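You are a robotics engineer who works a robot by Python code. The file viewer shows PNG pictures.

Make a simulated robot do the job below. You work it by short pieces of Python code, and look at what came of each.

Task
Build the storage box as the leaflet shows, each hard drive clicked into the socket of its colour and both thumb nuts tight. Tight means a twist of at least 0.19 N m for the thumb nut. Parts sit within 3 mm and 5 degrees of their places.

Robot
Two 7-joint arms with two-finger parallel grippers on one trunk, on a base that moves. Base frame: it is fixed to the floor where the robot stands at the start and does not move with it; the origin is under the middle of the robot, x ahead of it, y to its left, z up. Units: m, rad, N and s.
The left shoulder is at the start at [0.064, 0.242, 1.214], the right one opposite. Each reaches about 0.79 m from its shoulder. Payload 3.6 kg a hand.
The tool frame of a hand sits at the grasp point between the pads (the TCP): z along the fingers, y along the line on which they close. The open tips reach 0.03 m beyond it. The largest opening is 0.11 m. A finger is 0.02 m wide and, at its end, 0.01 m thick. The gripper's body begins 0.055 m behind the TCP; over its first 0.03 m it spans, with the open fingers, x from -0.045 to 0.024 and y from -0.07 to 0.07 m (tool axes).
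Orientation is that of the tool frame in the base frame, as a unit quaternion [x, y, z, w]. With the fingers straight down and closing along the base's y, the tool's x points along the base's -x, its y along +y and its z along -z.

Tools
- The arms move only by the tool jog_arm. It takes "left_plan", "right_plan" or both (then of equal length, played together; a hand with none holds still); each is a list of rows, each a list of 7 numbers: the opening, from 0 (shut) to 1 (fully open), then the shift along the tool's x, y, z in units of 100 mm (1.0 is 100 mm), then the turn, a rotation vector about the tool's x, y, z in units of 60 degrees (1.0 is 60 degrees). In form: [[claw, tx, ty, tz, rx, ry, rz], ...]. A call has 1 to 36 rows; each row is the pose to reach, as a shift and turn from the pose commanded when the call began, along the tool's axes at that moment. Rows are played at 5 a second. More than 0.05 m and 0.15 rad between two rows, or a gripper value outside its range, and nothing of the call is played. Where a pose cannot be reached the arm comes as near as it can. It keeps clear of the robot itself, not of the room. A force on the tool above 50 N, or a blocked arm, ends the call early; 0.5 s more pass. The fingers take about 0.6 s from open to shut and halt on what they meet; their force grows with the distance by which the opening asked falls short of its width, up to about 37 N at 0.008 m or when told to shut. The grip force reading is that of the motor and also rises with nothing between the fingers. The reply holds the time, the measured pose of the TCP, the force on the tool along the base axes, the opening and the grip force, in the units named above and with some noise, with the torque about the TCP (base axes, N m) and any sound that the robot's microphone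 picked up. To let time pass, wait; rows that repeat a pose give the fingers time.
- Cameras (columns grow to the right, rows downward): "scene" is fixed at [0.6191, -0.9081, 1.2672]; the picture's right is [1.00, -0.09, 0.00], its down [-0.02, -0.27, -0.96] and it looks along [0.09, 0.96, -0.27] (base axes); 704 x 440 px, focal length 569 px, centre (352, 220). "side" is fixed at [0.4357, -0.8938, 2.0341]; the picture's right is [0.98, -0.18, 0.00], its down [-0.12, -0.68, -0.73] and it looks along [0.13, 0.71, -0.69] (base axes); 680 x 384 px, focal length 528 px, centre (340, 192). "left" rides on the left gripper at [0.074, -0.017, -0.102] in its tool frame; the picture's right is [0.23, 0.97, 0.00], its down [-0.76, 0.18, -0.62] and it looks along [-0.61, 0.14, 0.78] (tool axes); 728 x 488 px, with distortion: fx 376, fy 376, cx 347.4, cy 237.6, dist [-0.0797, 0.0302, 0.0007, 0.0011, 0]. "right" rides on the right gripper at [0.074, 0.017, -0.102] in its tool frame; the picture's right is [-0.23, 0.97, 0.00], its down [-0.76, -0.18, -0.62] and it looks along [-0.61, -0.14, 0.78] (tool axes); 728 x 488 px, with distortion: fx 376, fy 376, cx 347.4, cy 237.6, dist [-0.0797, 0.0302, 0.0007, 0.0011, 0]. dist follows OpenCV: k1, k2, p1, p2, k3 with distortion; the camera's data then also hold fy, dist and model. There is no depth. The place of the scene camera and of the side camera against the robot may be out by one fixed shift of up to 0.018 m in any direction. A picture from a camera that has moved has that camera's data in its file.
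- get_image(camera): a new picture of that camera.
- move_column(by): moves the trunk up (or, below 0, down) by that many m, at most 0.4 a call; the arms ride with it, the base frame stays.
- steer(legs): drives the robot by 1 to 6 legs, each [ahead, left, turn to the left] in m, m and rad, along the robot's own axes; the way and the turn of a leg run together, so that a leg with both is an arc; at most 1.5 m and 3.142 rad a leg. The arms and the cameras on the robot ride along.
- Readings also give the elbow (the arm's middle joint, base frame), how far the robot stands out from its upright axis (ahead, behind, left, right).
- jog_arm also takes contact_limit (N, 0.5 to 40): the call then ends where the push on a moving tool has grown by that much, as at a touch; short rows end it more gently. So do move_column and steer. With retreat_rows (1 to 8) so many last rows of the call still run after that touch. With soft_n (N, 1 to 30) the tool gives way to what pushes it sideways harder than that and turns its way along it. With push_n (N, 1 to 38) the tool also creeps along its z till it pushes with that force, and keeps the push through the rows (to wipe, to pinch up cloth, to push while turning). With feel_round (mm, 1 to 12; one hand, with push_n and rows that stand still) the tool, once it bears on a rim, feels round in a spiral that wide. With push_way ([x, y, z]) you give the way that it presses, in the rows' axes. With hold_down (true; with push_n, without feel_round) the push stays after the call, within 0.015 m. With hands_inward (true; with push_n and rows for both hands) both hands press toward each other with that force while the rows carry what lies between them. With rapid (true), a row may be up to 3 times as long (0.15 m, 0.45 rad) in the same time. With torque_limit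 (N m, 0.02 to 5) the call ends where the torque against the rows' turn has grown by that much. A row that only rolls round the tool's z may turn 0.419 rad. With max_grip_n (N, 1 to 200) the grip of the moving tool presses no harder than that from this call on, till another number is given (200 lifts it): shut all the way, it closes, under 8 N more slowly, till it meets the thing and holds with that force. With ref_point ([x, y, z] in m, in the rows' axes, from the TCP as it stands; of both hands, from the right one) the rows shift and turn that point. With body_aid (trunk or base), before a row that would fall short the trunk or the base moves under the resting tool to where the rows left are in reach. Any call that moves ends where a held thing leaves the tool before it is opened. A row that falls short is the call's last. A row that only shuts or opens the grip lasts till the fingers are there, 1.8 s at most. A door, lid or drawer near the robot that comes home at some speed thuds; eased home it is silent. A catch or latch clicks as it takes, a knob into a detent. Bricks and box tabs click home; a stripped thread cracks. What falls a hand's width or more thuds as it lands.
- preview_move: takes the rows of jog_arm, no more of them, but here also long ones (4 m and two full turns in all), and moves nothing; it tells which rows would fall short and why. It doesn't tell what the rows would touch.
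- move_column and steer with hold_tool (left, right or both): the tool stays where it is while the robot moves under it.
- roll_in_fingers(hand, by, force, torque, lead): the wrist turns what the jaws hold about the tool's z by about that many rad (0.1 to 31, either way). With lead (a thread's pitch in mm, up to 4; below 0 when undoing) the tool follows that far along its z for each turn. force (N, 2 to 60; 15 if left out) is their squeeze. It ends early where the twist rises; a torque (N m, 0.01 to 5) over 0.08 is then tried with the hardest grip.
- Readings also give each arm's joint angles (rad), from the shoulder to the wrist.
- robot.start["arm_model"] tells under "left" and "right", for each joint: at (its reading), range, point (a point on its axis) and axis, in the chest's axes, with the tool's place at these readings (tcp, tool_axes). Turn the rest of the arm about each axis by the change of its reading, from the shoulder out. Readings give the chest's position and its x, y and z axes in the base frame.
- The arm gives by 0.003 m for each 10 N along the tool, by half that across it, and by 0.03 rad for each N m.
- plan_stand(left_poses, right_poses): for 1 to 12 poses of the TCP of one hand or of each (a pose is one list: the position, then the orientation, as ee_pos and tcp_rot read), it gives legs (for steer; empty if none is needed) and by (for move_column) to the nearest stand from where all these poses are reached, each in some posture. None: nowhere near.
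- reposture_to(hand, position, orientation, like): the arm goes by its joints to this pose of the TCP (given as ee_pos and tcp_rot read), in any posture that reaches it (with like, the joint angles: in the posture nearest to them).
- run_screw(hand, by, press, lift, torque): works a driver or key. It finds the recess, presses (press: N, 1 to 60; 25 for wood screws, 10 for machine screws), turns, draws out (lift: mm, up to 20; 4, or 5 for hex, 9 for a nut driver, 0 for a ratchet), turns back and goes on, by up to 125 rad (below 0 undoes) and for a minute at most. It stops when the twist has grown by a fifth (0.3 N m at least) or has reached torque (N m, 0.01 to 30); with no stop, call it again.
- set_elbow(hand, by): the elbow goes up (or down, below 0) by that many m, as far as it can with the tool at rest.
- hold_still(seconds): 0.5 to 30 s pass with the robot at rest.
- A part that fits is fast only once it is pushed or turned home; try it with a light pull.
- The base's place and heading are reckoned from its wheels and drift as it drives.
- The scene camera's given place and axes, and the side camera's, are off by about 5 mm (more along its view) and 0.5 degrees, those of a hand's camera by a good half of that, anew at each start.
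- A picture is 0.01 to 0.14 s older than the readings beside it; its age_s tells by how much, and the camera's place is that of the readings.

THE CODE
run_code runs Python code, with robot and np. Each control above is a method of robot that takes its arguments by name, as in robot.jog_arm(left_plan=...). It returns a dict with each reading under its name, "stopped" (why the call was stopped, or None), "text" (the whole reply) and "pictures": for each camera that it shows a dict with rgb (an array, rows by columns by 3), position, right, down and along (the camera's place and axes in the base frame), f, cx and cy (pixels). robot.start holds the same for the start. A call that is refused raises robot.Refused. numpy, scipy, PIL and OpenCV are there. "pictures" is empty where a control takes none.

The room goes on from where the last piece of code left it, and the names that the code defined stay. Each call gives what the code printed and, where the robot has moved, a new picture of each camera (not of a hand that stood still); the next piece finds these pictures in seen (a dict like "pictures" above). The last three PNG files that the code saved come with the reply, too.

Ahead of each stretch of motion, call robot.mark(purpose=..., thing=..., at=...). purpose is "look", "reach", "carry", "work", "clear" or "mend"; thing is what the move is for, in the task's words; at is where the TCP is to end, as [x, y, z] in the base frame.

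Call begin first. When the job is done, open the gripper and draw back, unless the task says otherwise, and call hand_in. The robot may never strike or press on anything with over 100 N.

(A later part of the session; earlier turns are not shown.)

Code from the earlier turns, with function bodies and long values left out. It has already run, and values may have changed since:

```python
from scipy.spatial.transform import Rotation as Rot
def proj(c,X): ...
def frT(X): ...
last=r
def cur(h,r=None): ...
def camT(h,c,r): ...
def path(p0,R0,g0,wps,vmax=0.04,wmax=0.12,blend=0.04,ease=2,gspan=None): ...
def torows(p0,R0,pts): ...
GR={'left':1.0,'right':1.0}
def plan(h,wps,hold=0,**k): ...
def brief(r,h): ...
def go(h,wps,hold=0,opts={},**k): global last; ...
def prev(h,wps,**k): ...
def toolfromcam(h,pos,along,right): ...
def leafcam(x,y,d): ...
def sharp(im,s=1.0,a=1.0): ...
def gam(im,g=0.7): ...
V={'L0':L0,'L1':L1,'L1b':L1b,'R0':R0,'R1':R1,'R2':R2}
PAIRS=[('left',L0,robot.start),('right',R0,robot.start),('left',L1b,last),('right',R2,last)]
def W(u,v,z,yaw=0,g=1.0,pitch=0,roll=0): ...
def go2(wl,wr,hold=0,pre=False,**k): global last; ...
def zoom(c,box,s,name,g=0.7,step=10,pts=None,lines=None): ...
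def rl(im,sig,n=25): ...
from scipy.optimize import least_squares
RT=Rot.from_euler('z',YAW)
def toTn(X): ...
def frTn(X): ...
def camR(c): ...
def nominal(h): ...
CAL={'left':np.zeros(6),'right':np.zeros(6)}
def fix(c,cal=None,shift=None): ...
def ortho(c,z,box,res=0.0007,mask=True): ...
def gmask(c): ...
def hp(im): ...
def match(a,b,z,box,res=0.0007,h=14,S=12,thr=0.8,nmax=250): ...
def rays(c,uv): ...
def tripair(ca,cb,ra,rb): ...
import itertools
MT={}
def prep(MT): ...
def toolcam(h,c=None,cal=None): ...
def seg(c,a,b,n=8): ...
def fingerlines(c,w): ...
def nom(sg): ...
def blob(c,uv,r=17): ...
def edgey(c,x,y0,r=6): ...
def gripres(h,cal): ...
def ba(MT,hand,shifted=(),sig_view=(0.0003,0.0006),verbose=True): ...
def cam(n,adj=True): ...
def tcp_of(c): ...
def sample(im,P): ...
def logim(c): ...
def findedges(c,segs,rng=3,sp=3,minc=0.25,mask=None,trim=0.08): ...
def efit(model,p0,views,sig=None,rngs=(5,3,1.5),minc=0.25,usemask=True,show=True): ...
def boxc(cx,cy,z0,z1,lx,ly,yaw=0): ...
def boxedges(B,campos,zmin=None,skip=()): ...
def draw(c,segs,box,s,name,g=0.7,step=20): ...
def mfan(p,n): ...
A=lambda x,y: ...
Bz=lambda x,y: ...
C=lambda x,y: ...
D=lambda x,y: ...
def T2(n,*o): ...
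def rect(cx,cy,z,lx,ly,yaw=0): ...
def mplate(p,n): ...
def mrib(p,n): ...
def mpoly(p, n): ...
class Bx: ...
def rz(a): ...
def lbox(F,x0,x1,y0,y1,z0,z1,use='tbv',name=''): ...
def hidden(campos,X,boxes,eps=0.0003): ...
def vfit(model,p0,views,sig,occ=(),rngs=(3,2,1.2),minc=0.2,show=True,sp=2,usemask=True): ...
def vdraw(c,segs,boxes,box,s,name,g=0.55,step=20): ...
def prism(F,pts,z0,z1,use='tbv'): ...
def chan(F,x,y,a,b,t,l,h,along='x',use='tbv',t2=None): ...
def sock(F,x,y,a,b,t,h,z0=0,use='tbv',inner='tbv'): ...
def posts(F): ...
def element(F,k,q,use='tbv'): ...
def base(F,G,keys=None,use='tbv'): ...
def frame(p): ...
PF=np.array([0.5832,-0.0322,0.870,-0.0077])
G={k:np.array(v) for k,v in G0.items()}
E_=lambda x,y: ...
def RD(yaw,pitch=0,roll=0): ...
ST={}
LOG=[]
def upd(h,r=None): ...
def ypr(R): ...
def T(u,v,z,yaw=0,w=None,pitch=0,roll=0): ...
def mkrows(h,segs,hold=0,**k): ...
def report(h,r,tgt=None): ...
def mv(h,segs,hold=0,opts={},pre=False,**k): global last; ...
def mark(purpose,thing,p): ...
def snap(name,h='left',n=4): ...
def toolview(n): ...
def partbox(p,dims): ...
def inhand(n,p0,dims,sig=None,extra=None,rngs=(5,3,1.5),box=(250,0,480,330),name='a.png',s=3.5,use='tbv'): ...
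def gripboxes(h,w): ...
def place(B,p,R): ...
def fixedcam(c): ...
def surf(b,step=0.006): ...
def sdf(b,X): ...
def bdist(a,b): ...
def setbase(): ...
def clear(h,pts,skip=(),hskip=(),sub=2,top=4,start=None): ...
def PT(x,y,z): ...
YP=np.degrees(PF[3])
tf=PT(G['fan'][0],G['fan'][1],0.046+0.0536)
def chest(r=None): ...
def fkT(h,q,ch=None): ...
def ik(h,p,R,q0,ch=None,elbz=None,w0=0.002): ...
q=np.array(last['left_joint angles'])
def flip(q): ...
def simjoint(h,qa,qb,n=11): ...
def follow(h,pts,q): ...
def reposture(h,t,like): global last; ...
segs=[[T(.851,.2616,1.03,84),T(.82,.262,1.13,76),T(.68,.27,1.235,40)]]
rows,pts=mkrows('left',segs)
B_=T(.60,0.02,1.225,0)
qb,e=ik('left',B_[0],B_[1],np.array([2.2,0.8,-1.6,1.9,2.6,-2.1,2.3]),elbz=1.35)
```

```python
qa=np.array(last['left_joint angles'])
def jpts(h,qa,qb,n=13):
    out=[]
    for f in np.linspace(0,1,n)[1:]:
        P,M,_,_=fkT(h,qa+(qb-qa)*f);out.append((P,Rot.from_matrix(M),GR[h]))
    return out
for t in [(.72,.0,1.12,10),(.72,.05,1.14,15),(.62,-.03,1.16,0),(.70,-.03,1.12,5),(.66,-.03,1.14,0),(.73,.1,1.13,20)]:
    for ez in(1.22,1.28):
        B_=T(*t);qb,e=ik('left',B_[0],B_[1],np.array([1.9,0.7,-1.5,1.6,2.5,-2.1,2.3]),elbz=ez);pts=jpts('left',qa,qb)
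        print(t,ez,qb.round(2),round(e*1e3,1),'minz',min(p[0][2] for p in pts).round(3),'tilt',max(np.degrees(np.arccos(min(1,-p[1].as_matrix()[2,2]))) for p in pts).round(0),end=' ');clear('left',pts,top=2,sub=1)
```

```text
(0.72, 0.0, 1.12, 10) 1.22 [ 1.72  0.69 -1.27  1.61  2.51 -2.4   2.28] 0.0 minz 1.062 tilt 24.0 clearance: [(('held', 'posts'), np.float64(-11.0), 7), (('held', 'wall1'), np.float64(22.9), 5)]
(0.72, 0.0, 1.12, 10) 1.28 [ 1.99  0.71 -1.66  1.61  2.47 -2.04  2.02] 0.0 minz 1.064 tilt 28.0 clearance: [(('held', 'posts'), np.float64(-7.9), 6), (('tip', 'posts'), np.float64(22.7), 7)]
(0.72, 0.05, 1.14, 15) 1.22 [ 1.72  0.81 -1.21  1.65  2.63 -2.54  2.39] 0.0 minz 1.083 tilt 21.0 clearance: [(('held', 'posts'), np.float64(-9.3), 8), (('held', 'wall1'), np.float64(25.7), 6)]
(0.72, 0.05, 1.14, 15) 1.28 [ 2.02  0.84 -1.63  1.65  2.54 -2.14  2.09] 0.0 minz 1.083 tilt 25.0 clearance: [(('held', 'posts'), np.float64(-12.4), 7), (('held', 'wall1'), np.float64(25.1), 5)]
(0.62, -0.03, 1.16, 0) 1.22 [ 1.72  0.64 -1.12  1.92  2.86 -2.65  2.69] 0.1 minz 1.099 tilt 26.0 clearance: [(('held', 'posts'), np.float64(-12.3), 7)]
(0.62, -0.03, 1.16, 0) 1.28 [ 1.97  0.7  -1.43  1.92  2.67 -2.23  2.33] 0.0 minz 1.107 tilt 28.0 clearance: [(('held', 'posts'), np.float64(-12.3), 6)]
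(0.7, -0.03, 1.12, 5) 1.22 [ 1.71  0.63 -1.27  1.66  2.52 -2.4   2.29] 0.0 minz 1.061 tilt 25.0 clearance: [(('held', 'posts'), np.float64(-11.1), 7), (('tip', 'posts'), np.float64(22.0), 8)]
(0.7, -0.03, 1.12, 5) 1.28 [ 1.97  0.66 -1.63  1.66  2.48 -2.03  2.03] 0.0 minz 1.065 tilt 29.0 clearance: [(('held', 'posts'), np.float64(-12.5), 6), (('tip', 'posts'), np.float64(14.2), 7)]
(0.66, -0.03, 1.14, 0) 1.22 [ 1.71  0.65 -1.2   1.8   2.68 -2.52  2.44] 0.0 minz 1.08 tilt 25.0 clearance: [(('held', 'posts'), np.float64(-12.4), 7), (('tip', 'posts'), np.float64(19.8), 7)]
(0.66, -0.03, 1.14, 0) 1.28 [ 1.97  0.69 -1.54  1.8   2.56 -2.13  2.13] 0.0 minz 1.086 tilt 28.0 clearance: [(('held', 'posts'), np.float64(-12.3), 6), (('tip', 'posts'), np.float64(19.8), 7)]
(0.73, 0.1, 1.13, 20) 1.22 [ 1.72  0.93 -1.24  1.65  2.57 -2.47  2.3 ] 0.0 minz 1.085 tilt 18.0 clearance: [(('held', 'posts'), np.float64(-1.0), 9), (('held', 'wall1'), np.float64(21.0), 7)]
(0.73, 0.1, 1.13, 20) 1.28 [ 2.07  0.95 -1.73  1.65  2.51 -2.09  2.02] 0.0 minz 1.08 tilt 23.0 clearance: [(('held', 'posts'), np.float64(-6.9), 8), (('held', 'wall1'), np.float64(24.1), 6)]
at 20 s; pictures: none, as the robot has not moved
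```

```python
for t in [(.72,.22,1.17,30),(.72,.2,1.15,30),(.68,.25,1.18,30),(.76,.17,1.14,30),(.68,.25,1.16,25),(.77,.12,1.14,25)]:
    for ez in(1.21,1.25):
        B_=T(*t);qb,e=ik('left',B_[0],B_[1],np.array([1.8,1.2,-1.3,1.6,2.6,-2.3,2.3]),elbz=ez);pts=jpts('left',qa,qb)
        print(t,ez,qb.round(2),round(e*1e3,1),'minz',min(p[0][2] for p in pts).round(3),'tilt',max(np.degrees(np.arccos(min(1,-p[1].as_matrix()[2,2]))) for p in pts).round(0),end=' ');clear('left',pts,top=2,sub=1)
```

```text
(0.72, 0.22, 1.17, 30) 1.21 [ 1.73  1.16 -1.12  1.62  2.86 -2.82  2.5 ] 0.3 minz 1.131 tilt 14.0 clearance: []
(0.72, 0.22, 1.17, 30) 1.25 [ 1.96  1.19 -1.43  1.61  2.71 -2.55  2.26] 0.0 minz 1.125 tilt 15.0 clearance: []
(0.72, 0.2, 1.15, 30) 1.21 [ 1.65  1.14 -1.08  1.66  2.75 -2.72  2.47] 0.1 minz 1.118 tilt 13.0 clearance: []
(0.72, 0.2, 1.15, 30) 1.25 [ 1.96  1.18 -1.49  1.66  2.62 -2.4   2.21] 0.0 minz 1.111 tilt 15.0 clearance: [(('held', 'wall1'), np.float64(22.6), 8)]
(0.68, 0.25, 1.18, 30) 1.21 [ 1.99  1.33 -1.4   1.75  2.86 -2.68  2.38] 0.7 minz 1.147 tilt 12.0 clearance: []
(0.68, 0.25, 1.18, 30) 1.25 [ 2.07  1.33 -1.5   1.74  2.84 -2.63  2.33] 0.0 minz 1.145 tilt 13.0 clearance: []
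(0.76, 0.17, 1.14, 30) 1.21 [ 1.65  0.99 -1.11  1.49  2.62 -2.65  2.37] 0.0 minz 1.095 tilt 16.0 clearance: [(('held', 'wall1'), np.float64(-0.1), 8), (('held', 'wall2'), np.float64(27.4), 9)]
(0.76, 0.17, 1.14, 30) 1.25 [ 1.9   1.03 -1.47  1.49  2.53 -2.34  2.14] 0.0 minz 1.088 tilt 19.0 clearance: [(('held', 'wall1'), np.float64(-3.8), 8), (('held', 'wall2'), np.float64(31.1), 8)]
(0.68, 0.25, 1.16, 25) 1.21 [ 1.66  1.33 -1.07  1.78  2.86 -2.75  2.36] 0.1 minz 1.142 tilt 9.0 clearance: []
(0.68, 0.25, 1.16, 25) 1.25 [ 2.1   1.35 -1.58  1.78  2.72 -2.49  2.13] 0.0 minz 1.132 tilt 12.0 clearance: []
(0.77, 0.12, 1.14, 25) 1.21 [ 1.66  0.86 -1.11  1.44  2.6  -2.66  2.37] 0.0 minz 1.081 tilt 19.0 clearance: [(('held', 'wall1'), np.float64(-5.6), 7), (('held', 'wall2'), np.float64(33.0), 8)]
(0.77, 0.12, 1.14, 25) 1.25 [ 1.87  0.9  -1.44  1.44  2.51 -2.34  2.13] 0.0 minz 1.077 tilt 21.0 clearance: [(('held', 'wall1'), np.float64(-2.0), 7), (('held', 'posts'), np.float64(29.6), 9)]
at 20 s; pictures: none, as the robot has not moved
```

```python
B_=T(.70,.23,1.175,28);qb,e=ik('left',B_[0],B_[1],np.array([1.8,1.2,-1.3,1.6,2.6,-2.3,2.3]),elbz=1.26);pts=jpts('left',qa,qb);print(qb,min(p[0][2] for p in pts));clear('left',pts)
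try:
    reposture('left',B_,qb)
    segs=[[T(.66,.08,1.175,12),T(.61,-.08,1.12,YP),T(tf[0],tf[1]+0.005,1.06,YP),T(tf[0],tf[1],1.025,YP)],([T(tf[0],tf[1],1.006,YP)],dict(vmax=0.015,ease=1))]
    rows,pts=mkrows('left',segs);clear('left',pts,skip=('table',));mv('left',segs,pre=True)
except robot.Refused as ex: print('refused',ex)
```

```text
[ 2.0975  1.2528 -1.5669  1.688   2.7423 -2.5132  2.2115] 1.131677017139838
clearance: []
t=24.1 left p=[ 701.9  229.5 1176.1] ypr=[28.05 -0.03  0.02] F=[ 0.5  0.1 -1. ] M=[ 0.01 -0.    0.  ] w=0.0242 gf=36.6 stopped=None
   miss mm=[ 1.85 -0.46  1.13] mrad=[-0.  -0.6  0.9] ee-cam=[-1.8  1.  -2. ]
[1.798, 1.251, -1.297, 1.7, 2.681, -2.543, 2.239] [0.4821 0.3872 1.2547]
clearance: [(('held', 'posts'), np.float64(8.7), 13), (('held', 's_fan'), np.float64(9.4), 16), (('sidebox', 'posts'), np.float64(17.7), 16), (('held', 's_slot'), np.float64(30.8), 16)]
17 every row is in reach
at 24 s; pictures: scene, left, side
```

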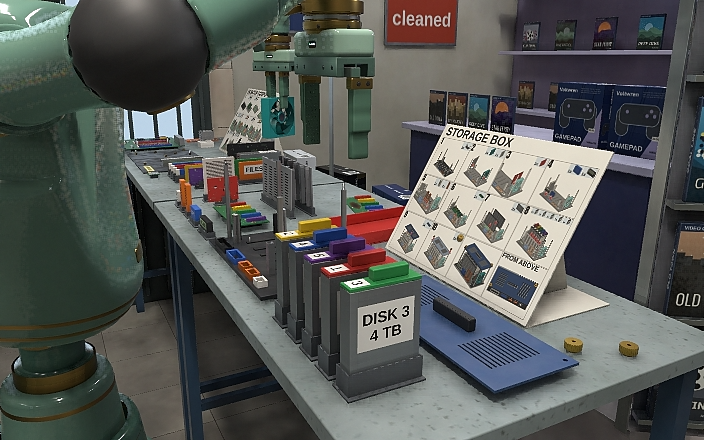

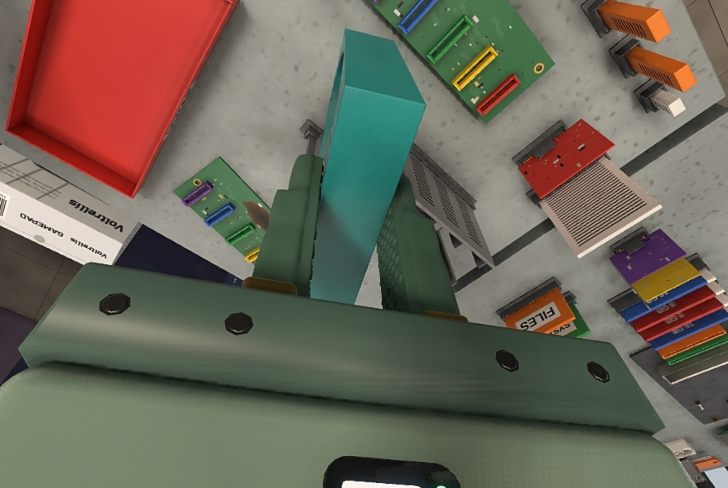

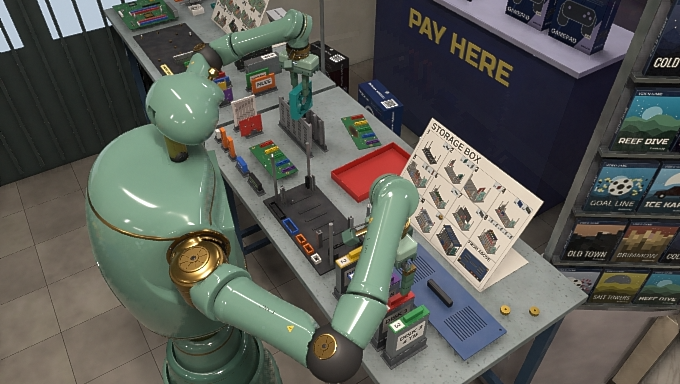

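```python
snap('L7');print(last['chest position'],last['trunk travel left (down, up)'],last['robot x, y, heading'])
mv('left',segs,hold=1)
snap('L8');print(last['left_joint angles'],toTn(last['left_elbow']),last['chest position'])
c=cam('L8');S,B=base(frame(PF),G)
held=place([Bx([-.0003,0,.0536],[.046,.0125,.046])],*ST['left'])
vdraw(c,S+held[0].edges(),B+held,(200,0,560,220),4,'a.png',g=0.55);
```

```text
[0.2266, -0.0006, 1.2354] [-0.323, 0.44] [0.1862, -0.0063, 0.145]
t=28.0 left p=[ 594.2 -174.7 1004.8] ypr=[-0.47 -0.05 -0.07] F=[ 0.   0.5 -1.1] M=[-0.01  0.02  0.  ] w=0.0242 gf=37.2 stopped=None
   miss mm=[-2.93  0.3  -1.21] mrad=[ 1.2 -0.9 -0.5] ee-cam=[ 0.5 -0.6 -0.6]
[1.431, 0.258, -1.405, 1.7, 2.061, -2.1, 2.375] [0.5919 0.1102 1.163 ] [0.2256, -0.0013, 1.2364]
at 28 s; pictures: scene, left, side, a.png
```

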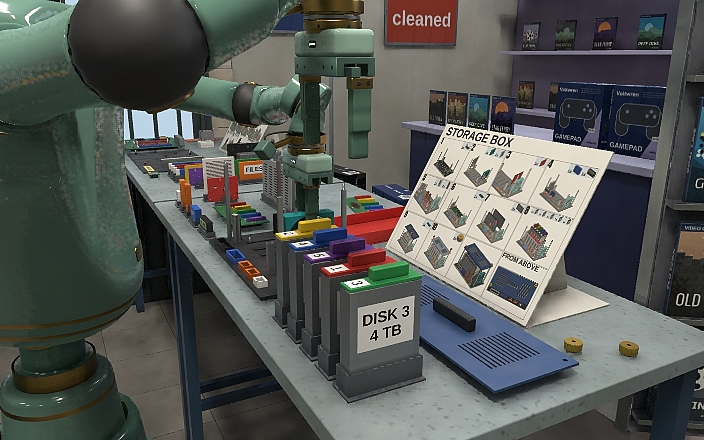

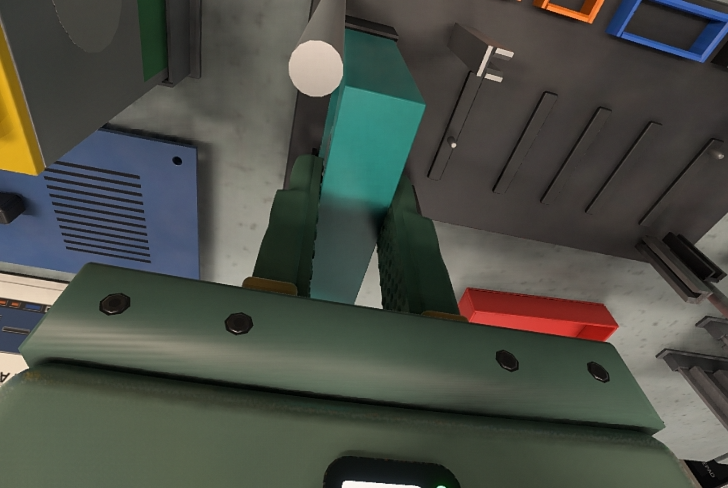

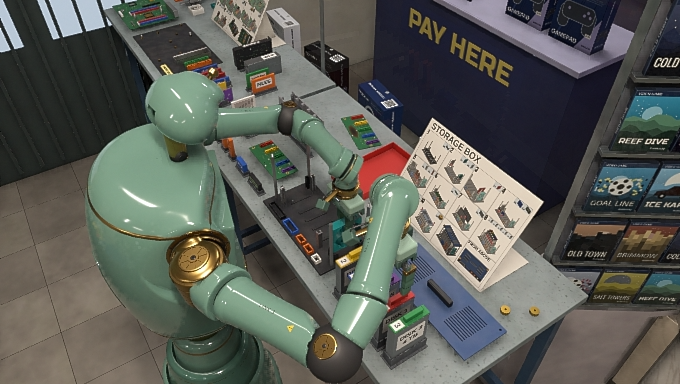

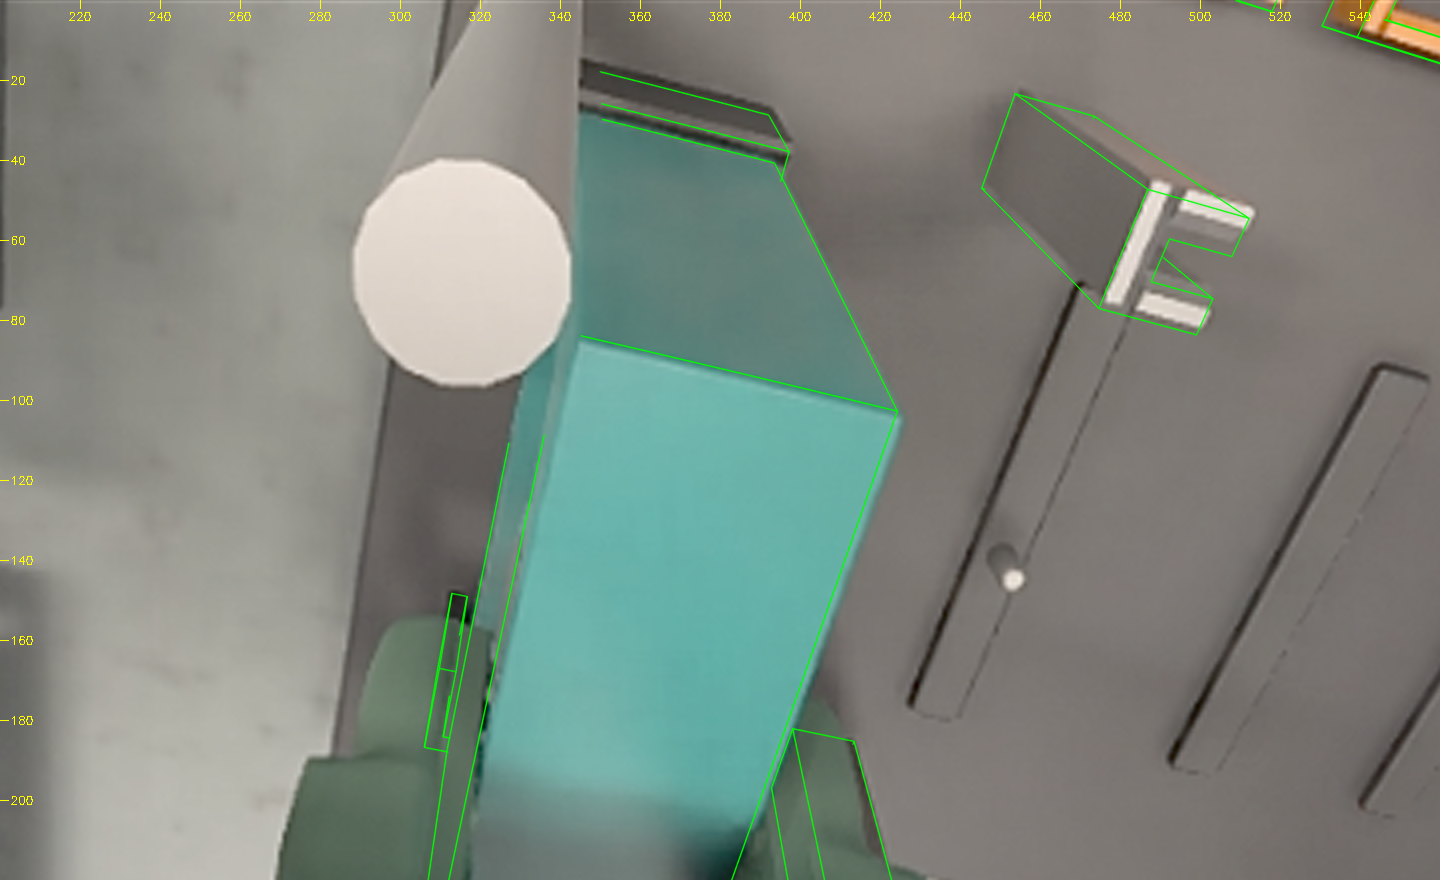

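```python
def gripocc(n):
    c=V[n];p,R=tcp_of(c);return place([b for b in gripboxes(c['hand'],c['width']) if b.name in('tip','finger','mount','body')],p,R)
def locate(n,keys=None,occ=(),sig=(.002,.002,.0005,.002),rngs=(4,2.5,1.5),use='tbv',pf0=None,show=True):
    c=cam(n);pf0=PF if pf0 is None else pf0
    q=vfit(lambda p:base(frame(p),G,keys,use),pf0,{n:c},sig,occ=list(occ)+gripocc(n),rngs=rngs,usemask=False,show=show)
    return q
for keys in (None,['fan'],['wf'],['or1','or2','bat'],['wb','fil']):
    q=locate('L8',keys,held,sig=(.002,.002,.0005,.002) if keys is None else (.002,.002,0,0));print(keys,np.round((frame(q)[0]+frame(q)[1]@[.015,-.1427,0]-PT(.015,-.1427,0))*1e3,2))
c=toolview('L8')
def mf(p):
    b=Bx(p[:3],[.046,p[6]/2,.046],Rot.from_rotvec(p[3:6]).as_matrix());return b.edges(),[b]
occ=[b for b in gripboxes('left',0.0242)]
ih=vfit(mf,[0,0,.0536,0,0,0,.025],{'L7':toolview('L7'),'L6':toolview('L6')},[.002,.001,.0003,.01,.02,.01,.0005],occ=[b for b in occ if b.name in('tip','finger','mount','body')],rngs=(2.5,1.5),usemask=False)
vdraw(toolview('L7'),mf(ih)[0],mf(ih)[1],(290,10,440,170),7,'a.png');
```

```text
fit [582.07 -32.46 871.07  -7.9 ] 
  sd [0.02 0.04 0.07 0.12] n 984 mad px 0.41
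None [-1.16 -0.26  1.07]
fit [582.09 -32.05 870.    -7.7 ] 
  sd [0.03 0.1  0.   0.  ] n 57 mad px 0.13
['fan'] [-1.11  0.15  0.  ]
fit [582.22 -32.03 870.    -7.7 ] 
  sd [0.03 0.04 0.   0.  ] n 143 mad px 0.27
['wf'] [-0.98  0.17  0.  ]
fit [582.1  -31.76 870.    -7.7 ] 
  sd [0.02 0.04 0.   0.  ] n 411 mad px 0.51
['or1', 'or2', 'bat'] [-1.1   0.44  0.  ]
fit [582.91 -30.64 870.    -7.7 ] 
  sd [0.05 0.11 0.   0.  ] n 349 mad px 0.38
['wb', 'fil'] [-0.29  1.56  0.  ]
fit [ 0.27 -0.19 50.6   4.86  0.78  3.37 24.27] 
  sd [0.23 0.16 1.07 0.97 1.41 1.01 0.2 ] n 286 mad px 0.24
at 28 s; pictures: a.png
```

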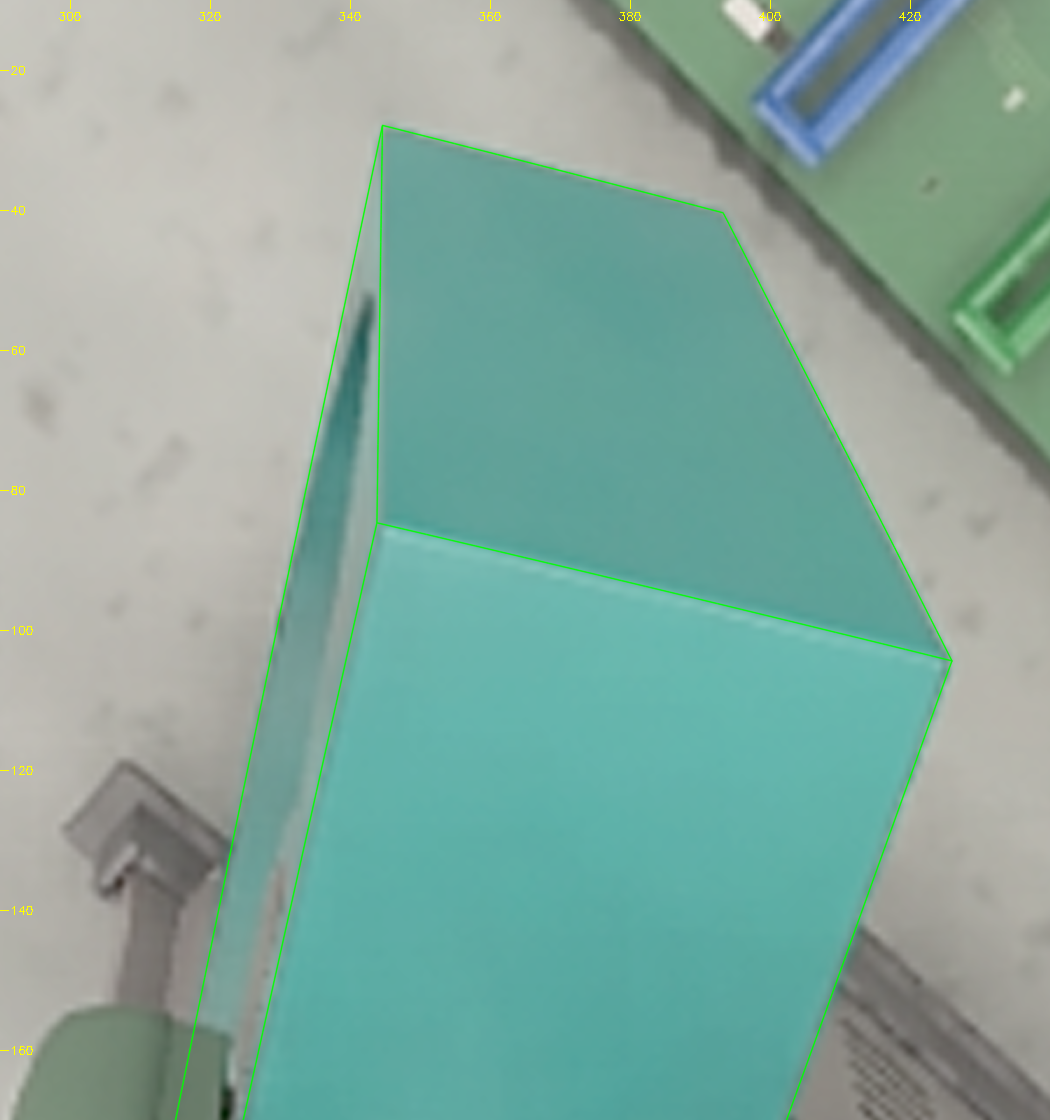

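```python
fanpoly=[(340,20),(400,35),(432,103),(365,310),(300,310),(320,120)]
for n in('L5','L6','L7','L8'): V[n]['extra']=[fanpoly]
V['L8']['extra']=[fanpoly,[(283,0),(350,0),(350,100),(283,100)]]
names=['L0','L1','L2','L3','L4','L5','L6','L7','L8']
for a,b in itertools.combinations(names,2):
    if (a,b) in MT: continue
    MT[a,b]=match(a,b,0.8584,(0.45,0.98,-0.32,0.56))+match(a,b,0.878,(0.55,0.68,0.14,0.39),res=0.0005,S=12)
    if b=='L8' or a=='L8': MT[a,b]+=match(a,b,0.8715,(0.54,0.66,-0.13,0.11),res=0.0005,S=10,thr=0.7)
print({k:len(v) for k,v in MT.items()})
x,sh,dv=ba(MT,'left',shifted=[['L0']],sig_view=(0.001,0.0015))
```

```text
{('L0', 'L1'): 129, ('L0', 'L2'): 24, ('L0', 'L3'): 40, ('L0', 'L4'): 19, ('L1', 'L2'): 22, ('L1', 'L3'): 54, ('L1', 'L4'): 60, ('L2', 'L3'): 23, ('L2', 'L4'): 8, ('L3', 'L4'): 20, ('L0', 'L5'): 14, ('L0', 'L6'): 28, ('L0', 'L7'): 35, ('L0', 'L8'): 16, ('L1', 'L5'): 20, ('L1', 'L6'): 54, ('L1', 'L7'): 101, ('L1', 'L8'): 18, ('L2', 'L5'): 5, ('L2', 'L6'): 10, ('L2', 'L7'): 16, ('L2', 'L8'): 24, ('L3', 'L5'): 7, ('L3', 'L6'): 24, ('L3', 'L7'): 25, ('L3', 'L8'): 29, ('L4', 'L5'): 67, ('L4', 'L6'): 53, ('L4', 'L7'): 48, ('L4', 'L8'): 7, ('L5', 'L6'): 30, ('L5', 'L7'): 14, ('L5', 'L8'): 8, ('L6', 'L7'): 144, ('L6', 'L8'): 14, ('L7', 'L8'): 14}
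cal [ 0.0854 -1.9772 -2.548  -0.2334 -3.2856  1.9099] sd [0.1666 0.3233 0.9188 0.7465 1.2368 1.1908] zt 0.8583096960847248 shift {'L0': array([-1.0243,  1.2103,  0.    ,  0.    ,  0.    , -0.7148])}
('L0', 'L1') 129 epi -0.02 0.16 z 0.8583675018168268
('L0', 'L2') 24 epi -0.04 0.23 z 0.8582768173394502
('L0', 'L3') 40 epi 0.04 0.13 z 0.8582689019151298
('L0', 'L4') 19 epi -0.05 0.10 z 0.8582455454483212
('L1', 'L2') 22 epi 0.09 0.22 z 0.8582287341906489
('L1', 'L3') 54 epi -0.02 0.16 z 0.8582323711588282
('L1', 'L4') 60 epi 0.00 0.16 z 0.858260835459075
('L2', 'L3') 23 epi -0.08 0.21 z 0.8583685159421734
('L2', 'L4') 8 epi -0.04 0.25 z 0.8583102564224641
('L3', 'L4') 20 epi 0.00 0.13 z 0.858342664951613
('L0', 'L5') 14 epi 0.05 0.13 z 0.8582902584830209
('L0', 'L6') 28 epi 0.01 0.09 z 0.8582099387888678
('L0', 'L7') 35 epi 0.00 0.09 z 0.8582743472913352
('L0', 'L8') 16 epi -0.01 0.08 z 0.8582592974275585
('L1', 'L5') 20 epi 0.00 0.16 z 0.8582992092018296
('L1', 'L6') 54 epi -0.01 0.09 z 0.8582731014766363
('L1', 'L7') 101 epi -0.00 0.12 z 0.8582740976992866
('L1', 'L8') 18 epi -0.05 0.15 z 0.8582809759007084
('L2', 'L5') 5 epi 0.08 0.15 z 0.8582722593589722
('L2', 'L6') 10 epi 0.02 0.04 z 0.8583148648329297
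('L2', 'L7') 16 epi 0.03 0.11 z 0.8583013437706734
('L2', 'L8') 24 epi -0.03 0.20 z 0.8581508330122116
('L3', 'L5') 7 epi -0.03 0.02 z 0.8582966560959785
('L3', 'L6') 24 epi -0.02 0.09 z 0.858327140918913
('L3', 'L7') 25 epi -0.02 0.14 z 0.8583066267741764
('L3', 'L8') 29 epi 0.05 0.12 z 0.8582608452643383
('L4', 'L5') 67 epi -0.02 0.08 z 0.858204750746075
('L4', 'L6') 53 epi -0.01 0.14 z 0.8582811308777608
('L4', 'L7') 48 epi -0.01 0.11 z 0.8582042508312293
('L4', 'L8') 7 epi -0.01 0.19 z 0.8582592123813655
('L5', 'L6') 30 epi -0.01 0.13 z 0.858302079729145
('L5', 'L7') 14 epi -0.03 0.11 z 0.8583532619553711
('L5', 'L8') 8 epi -0.03 0.12 z 0.858275379235494
('L6', 'L7') 144 epi 0.01 0.17 z 0.8584102254236101
('L6', 'L8') 14 epi -0.01 0.08 z 0.8582650813895163
('L7', 'L8') 14 epi -0.01 0.09 z 0.8582795765191316
['L0', 'L1', 'L2', 'L3', 'L4', 'L5', 'L6', 'L7', 'L8']
[[-0.    0.15 -0.19  0.6  -0.1  -0.08]
 [-0.08 -0.43  0.22 -0.12  0.96 -0.53]
 [ 0.34 -0.11 -0.63 -1.14  0.82  2.1 ]
 [-0.16 -0.23 -0.51  0.72  0.44  2.64]
 [-0.31  0.85 -0.09 -0.58  0.39  0.63]
 [-0.75  0.13  0.1   2.   -0.98 -2.26]
 [-0.46 -0.59 -0.31 -1.18 -1.42 -0.95]
 [ 0.23 -1.63  0.1  -0.54  1.16 -0.45]
 [ 0.37  0.35  0.55  1.14 -1.31  0.67]]
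grip [-0.4 -0.2  0.1 -0.  -0.1 -0.3  0.2 -0.7  0.  -0.9  0.2 -1.   0.4 -1.2  0.1]
at 28 s; pictures: none, as the robot has not moved
```

```python
def truetcp(c,cal):
    """TCP from an adjusted camera (table frame)"""
    tc=toolcam(c['hand'],cal=cal);Mc=np.stack([c['right'],c['down'],c['along']],1);Mt=np.stack([tc['right'],tc['down'],tc['along']],1)
    R=Rot.from_matrix(Mc@Mt.T);return c['position']-R.apply(tc['position']),R
TR={n:truetcp(fix(V[n],x[:6]+dv[n],np.zeros(6)),x[:6]) for n in names}
EE={n:None for n in names}
for h,c,r_ in PAIRS:
    for n in names:
        if V[n] is c: EE[n]=(toTn(r_['left_ee_pos']),RT.inv()*Rot.from_quat(r_['left_tcp_rot']))
EE['L1']=(toTn(PAIRS[2][2]['left_ee_pos']),RT.inv()*Rot.from_quat(PAIRS[2][2]['left_tcp_rot']))
def comp(cmd,ref,tg): return cmd[0]+cmd[1].apply(ref[1].inv().apply(tg[0]-ref[0])),cmd[1]*ref[1].inv()*tg[1]
CM={'L1':TR['L1']}
CM['L2']=comp(CM['L1'],EE['L1'],T(0.53,-0.065,1.08,-13));CM['L3']=comp(CM['L2'],EE['L2'],T(0.635,0.0,1.125,50));CM['L4']=comp(CM['L3'],EE['L3'],T(0.856,0.255,1.05,84))
CM['L5']=comp(CM['L4'],tcp_of(V['L4']),LOG[0][1]);CM['L6']=comp(CM['L5'],tcp_of(V['L5']),LOG[1][1]);CM['L7']=T(.70,.23,1.175,28);CM['L8']=comp(CM['L7'],tcp_of(V['L7']),LOG[2][1])
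for n in names[1:]:
    t=TR[n];c_=tcp_of(V[n])
    print(n,'cam-true',np.round((c_[0]-t[0])*1e3,1),np.round((c_[1]*t[1].inv()).as_rotvec()*1e3,1),'cmd-true',np.round((CM[n][0]-t[0])*1e3,1),np.round((CM[n][1]*t[1].inv()).as_rotvec()*1e3,1),'ee-true',None if EE[n] is None else np.round((EE[n][0]-t[0])*1e3,1))
```

```text
L1 cam-true [ 0.2 -0.   0.4] [-0.4  0.1 -1. ] cmd-true [0. 0. 0.] [0. 0. 0.] ee-true [-0.  -0.8  0. ]
L2 cam-true [ 0.4 -0.4 -0.5] [-2.   1.1  1.1] cmd-true [-0.9 -0.9 -0.2] [-3.1  2.9  0.2] ee-true [-0.6 -0.2  0.5]
L3 cam-true [ 0.2  0.6 -0.2] [-0.2 -2.1  1.8] cmd-true [-1.2 -0.7  0.1] [ 3.6 -5.9  0.8] ee-true [-0.7  0.3  0. ]
L4 cam-true [-0.2 -0.7 -0.6] [-0.5 -0.8  0.2] cmd-true [-0.   0.6  0.7] [ 3.6  1.  -0.9] ee-true [-1.9  0.6 -1.5]
L5 cam-true [-0.9 -0.1  0.2] [ 1.7  2.4 -1.2] cmd-true [ 1.2  2.1 -0.5] [ 2.3  4.  -0.8] ee-true None
L6 cam-true [-0.2  0.8  0. ] [0.1 2.1 0.1] cmd-true [1.3 0.2 0.2] [ 3.6  2.1 -0.2] ee-true None
L7 cam-true [1.1 0.5 1.1] [-0.8  0.  -1.1] cmd-true [-0.7  0.9 -0.1] [-0.8  0.6 -2. ] ee-true None
L8 cam-true [-0.4 -0.3  0.3] [ 0.8 -1.   1.3] cmd-true [ 0.2 -0.1  0.4] [-0.4  0.5  0.9] ee-true None
at 28 s; pictures: none, as the robot has not moved
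```

```python
CAL['left']=x[:6].copy();V['L0']['shift']=sh['L0'];ZT=x[6];DV=dv
CMD={'left':CM['L8'],'right':ST['right']}
VW={n:cam(n) for n in('L1','L2','L3')}
PF=vfit(lambda p:base(frame(p),G),PF,VW,[.001,.001,.001,.002],rngs=(2,1.5,1.2))
F=frame(PF)
for k in G:
    if k in('slot','disp'): continue
    others=base(F,{j:G[j] for j in G if j!=k})[1]
    print(k,end=' ');G[k]=vfit(lambda q:element(F,k,q),G[k],VW,[.001,.001]+[.0003]*(len(G[k])-2),occ=others,rngs=(1.5,1.2))
setbase();YP=np.degrees(PF[3])
def camfit(n,model,occ=(),sig=(.001,.001,.001,.0015,.0015,.0015),rngs=(4,2.5,1.5),show=True,x0=None):
    """adjust the camera of view n (6 dof, with the reading as prior) so that the fixed model's edges fit"""
    S,own=model;S=np.array(S);c=V[n];cal=CAL[c['hand']];sig=np.array(sig);y=np.zeros(6) if x0 is None else x0/sig;occ=list(occ)+gripocc(n)
    m=gmask(c)
    for rng in rngs:
        cc=fix(c,cal+y*sig);E=findedges(cc,S,rng,sp=3,minc=0.2,mask=m)
        i=np.array([e[0] for e in E]);t=np.array([e[1] for e in E]);X=S[i,0]+t[:,None]*(S[i,1]-S[i,0]);P=np.array([e[2] for e in E]);N=np.array([e[3] for e in E])
        ok=~(hidden(cc['position'],X,own)|hidden(cc['position'],X,occ,-0.001));X,P,N=X[ok],P[ok],N[ok];w=min(1,np.sqrt(150/len(X)))
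        def res(y):
            r=((proj(fix(c,cal+y*sig),X)-P)*N).sum(1)/0.4;r=np.sign(r)*np.sqrt(np.log1p(r*r)) if rng<3 else r/(1+r*r)**0.25
            return np.r_[w*r,y]
        y=least_squares(res,y).x
    DV[n]=y*sig;r=((proj(fix(c,cal+y*sig),X)-P)*N).sum(1)
    if show: print(n,'cam adj',np.round(y*sig*1e3,2),'n',len(X),'mad %.2f'%(1.48*np.median(abs(r))))
    return truetcp(cam(n),cal)
print(truetcp(cam('L8'),CAL['left'])[0])
tt=camfit('L8',base(F,G),held);print(tt[0],ypr(tt[1]),CMD['left'][0])
bot=tt[0]+tt[1].apply([-.0001,-.0002,.099]);print('fan bottom - channel centre',np.round((bot-PT(G['fan'][0],G['fan'][1],G['fan'][6]))*1e3,2))
held=place([Bx([-.0001,-.0002,.053],[.046,.0125,.046])],*tt);S,B=base(F,G)
vdraw(cam('L8'),S+held[0].edges(),B+held,(320,0,728,300),3.6,'a.png',g=0.55);
```

```text
fit [582.95 -32.2  870.07  -8.25] 
  sd [0.01 0.01 0.04 0.1 ] n 3670 mad px 0.36
fan fit [  15.13 -142.94   46.46   12.94    2.71   12.04   26.72] 
  sd [0.1  0.1  0.09 0.07 0.09 0.13 0.25] n 261 mad px 0.42
fil fit [ 14.99 146.64  45.73   3.47   2.74   6.46  47.59] 
  sd [0.05 0.06 0.12 0.08 0.09 0.15 0.17] n 286 mad px 0.34
wf fit [-38.35  19.83 109.25   2.33   4.17   7.53  62.62   4.64] 
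  sd [0.02 0.03 0.12 0.04 0.05 0.12 0.11 0.13] n 611 mad px 0.26
wb fit [ 68.38  20.01 109.6    2.42   4.1    7.94  61.08   3.83] 
  sd [0.06 0.06 0.14 0.05 0.08 0.13 0.17 0.14] n 454 mad px 0.24
white fit [ -72.69 -126.04    6.32    9.25    3.25   11.36] 
  sd [0.05 0.07 0.06 0.07 0.07 0.2 ] n 171 mad px 0.25
or1 fit [-72.73 -83.21   6.43  12.42   3.02  11.07] 
  sd [0.04 0.07 0.06 0.07 0.07 0.21] n 301 mad px 0.40
or2 fit [-72.76 -40.02   6.55  12.62   2.86  11.73] 
  sd [0.04 0.05 0.05 0.05 0.05 0.17] n 324 mad px 0.28
bat fit [-72.81  21.81   8.5   26.39   3.    11.38] 
  sd [0.03 0.04 0.04 0.05 0.05 0.14] n 492 mad px 0.35
[ 0.5946 -0.1744  1.0045]
L8 cam adj [-0.08  0.3   1.03  0.44 -0.08  0.64] n 740 mad 0.41
[ 0.595  -0.1746  1.0041] [-0.502  -0.021  -0.0849] [ 0.5948 -0.1745  1.0049]
fan bottom - channel centre [-1.76  0.58  8.34]
at 28 s; pictures: a.png
```

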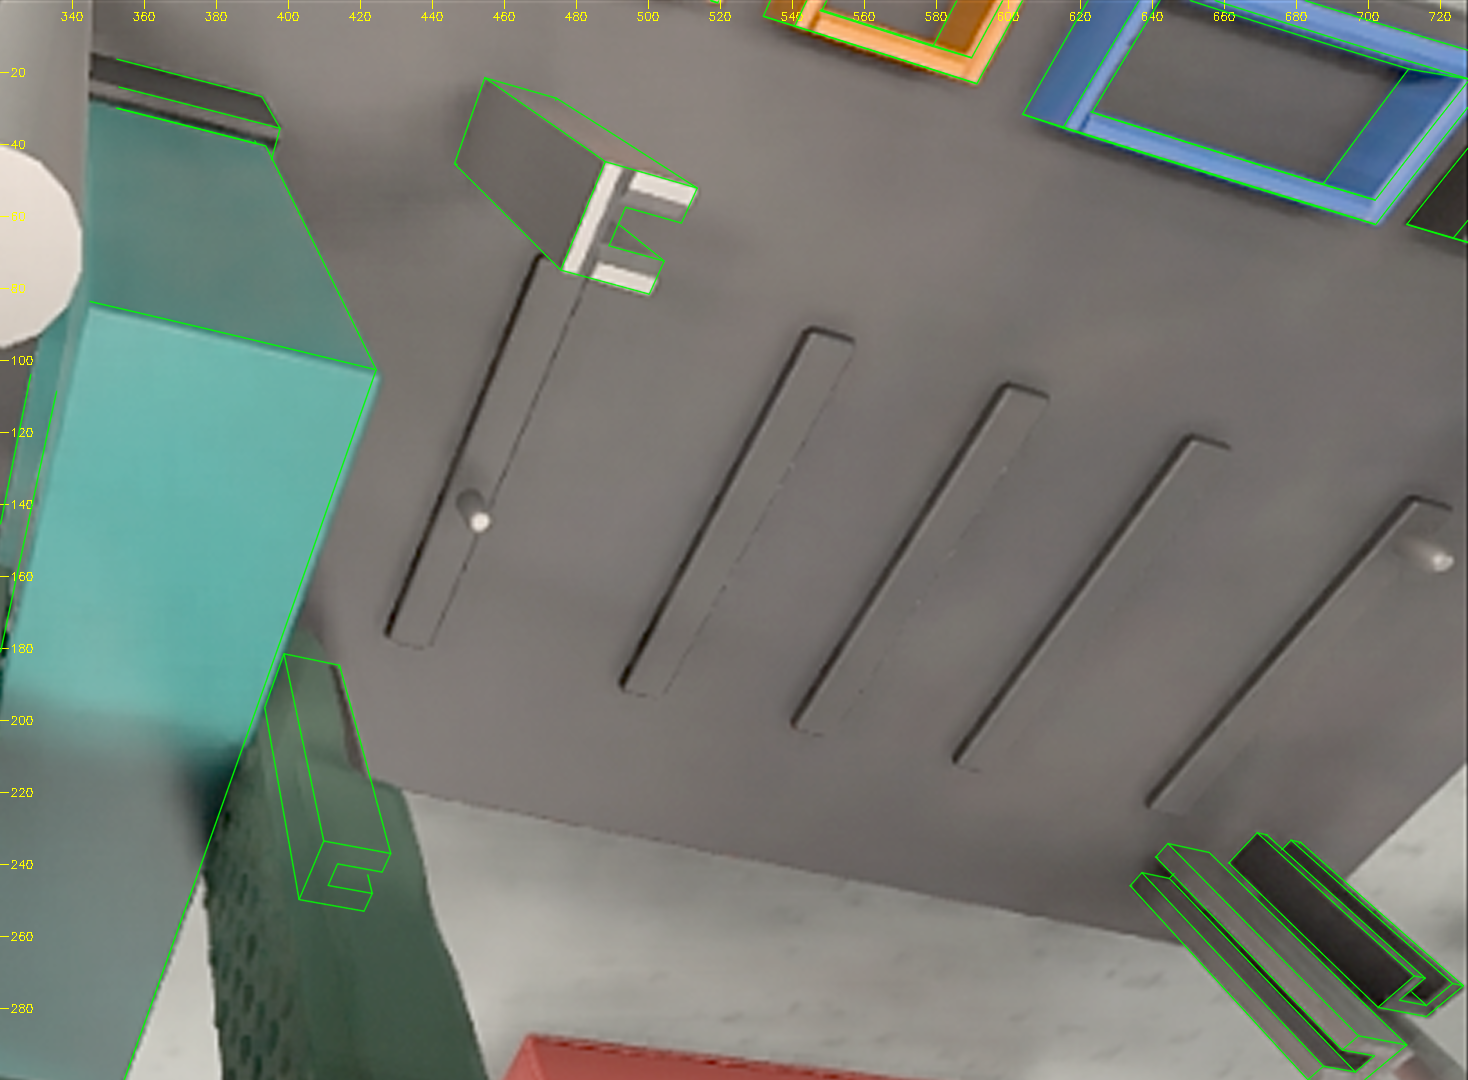

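```python
def mkrows(h,segs,hold=0,**k):
    p0,R0=CMD[h][:2];p,R,g=p0,R0,GR[h];pts=[]
    for leg in segs:
        kk=dict(k)
        if isinstance(leg,(int,float)): g=min(1,leg/0.11);pts.append((p,R,g));continue
        if isinstance(leg,tuple): kk.update(leg[1]);leg=leg[0]
        wps=[];gg=g
        for w in leg:
            if w[2] is not None: gg=min(1,w[2]/0.11)
            wps.append((w[0],w[1],gg))
        pts+=wps if kk.get('raw') else path(p,R,g,wps,**kk);p,R,g=wps[-1]
    pts+=[pts[-1]]*hold
    return torows(p0,R0,pts),pts
def readpose(h,r):
    e=toTn(r[h+'_ee_pos']);return (ST[h][0]+e)/2,ST[h][1]
def mv(h,segs,hold=0,opts={},pre=False,**k):
    global last
    rows,pts=mkrows(h,segs,hold,**k)
    if pre:
        t=robot.preview_move(**{h+'_plan':rows})['text'];print(len(rows),t);return 'every row is in reach' in t
    r=robot.jog_arm(**{h+'_plan':rows},**opts);last=r;upd(h,r);report(h,r,pts[-1]);LOG.append((h,pts[-1],ST[h]))
    GR[h]=rows[-1][0] if r['stopped'] is None else (GR[h] if rows[0][0]==rows[-1][0] else r[h+'_width']/0.11)
    CMD[h]=pts[-1][:2] if r['stopped'] is None and not({'soft_n','push_n'}&set(opts)) else readpose(h,r)
    return r
def downrows(p,R,dzs,w=None): return ([(np.array(p)+[0,0,-d*1e-3],R,w) for d in dzs],dict(raw=True))
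p=CMD['left'][0]+[.00175,-.00045,0];R=RD(YP)
mv('left',[downrows(p,R,[1.5,4,6,8,10,12,16,21,26,30,32.5,34,35,36])],hold=2,opts=dict(contact_limit=8))
```

```text
t=31.5 left p=[ 597.  -175.6  969.6] ypr=[-0.5   0.02  0.02] F=[-1.4 -1.5  0.2] M=[-0.03  0.01  0.05] w=0.0242 gf=37.2 stopped=None
   miss mm=[ 0.52 -0.62  0.64] mrad=[-0.3  0.4 -0.6] ee-cam=[ 0.1 -0.3  0.4]
   ['left_mean force: [-0.7, -1.81, 0.53]', 'right_mean force: [-0.34, -0.15, 0.28]']
at 31 s; pictures: scene, left, side
```

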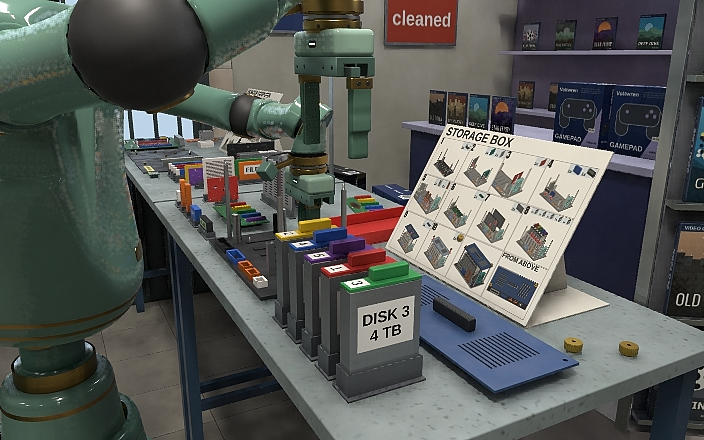

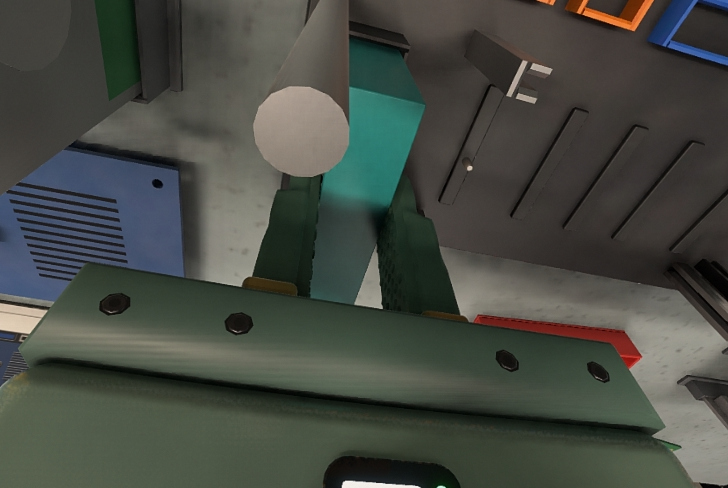

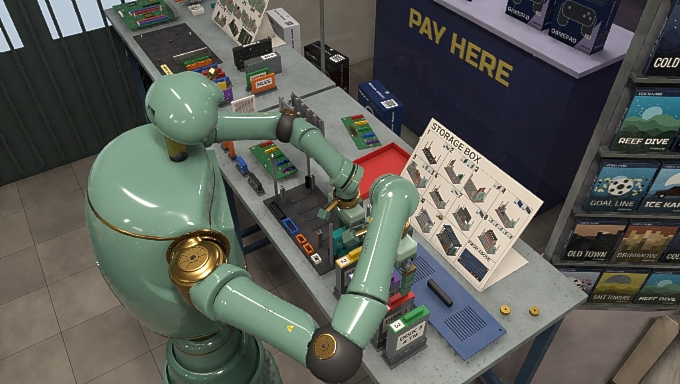

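```python
mark('work','fan',CMD['left'][0]-[0,0,.002])
mv('left',[downrows(CMD['left'][0]+[0,-.0002,0],CMD['left'][1],[1,2])],hold=2)
snap('L9');V['L9']['extra']=[fanpoly,[(250,0),(352,0),(352,180),(250,180)]]
held=place([Bx([-.0001,-.0002,.053],[.046,.0125,.046])],*ST['left'])
tt=camfit('L9',base(F,G),held);print(tt[0],ypr(tt[1]),CMD['left'][0])
```

```text
t=32.3 left p=[ 596.6 -176.2  970.1] ypr=[-0.34 -0.19 -0.08] F=[-1.5  0.3  4.2] M=[ 0.13 -0.11  0.05] w=0.0242 gf=36.6 stopped=None
   miss mm=[ 0.11 -1.03  3.15] mrad=[ 1.4 -3.3  2.3] ee-cam=[ 0.2  0.1 -0.4]
   ['left_mean force: [-0.84, -0.92, 2.9]', 'right_mean force: [-0.01, -0.01, 0.32]']
L9 cam adj [ 0.71 -0.2   1.   -1.14 -0.04  2.21] n 567 mad 0.31
[ 0.5971 -0.1753  0.9693] [-0.4441 -0.2369 -0.1721] [ 0.5965 -0.1751  0.9669]
at 32 s; pictures: scene, side
```

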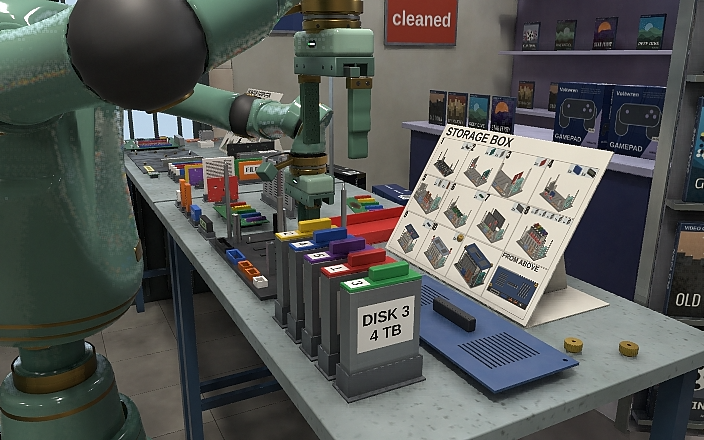

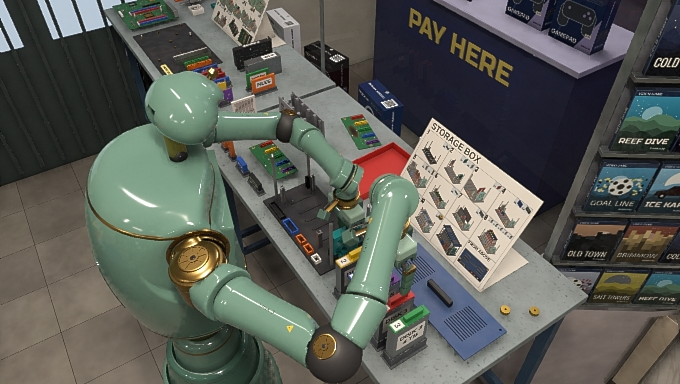

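```python
c0,c1,c4,c6,c7=[cam(n) for n in('L0','L1','L4','L6','L7')]
zoom(V['L7'],(490,0,720,270),5,'a.png',g=0.8);zoom(V['L0'],(470,70,690,280),5.5,'b.png',g=0.8);zoom(V['L1'],(545,65,725,215),7,'c.png',g=0.8);
```

```text
at 32 s; pictures: a.png, b.png, c.png
```

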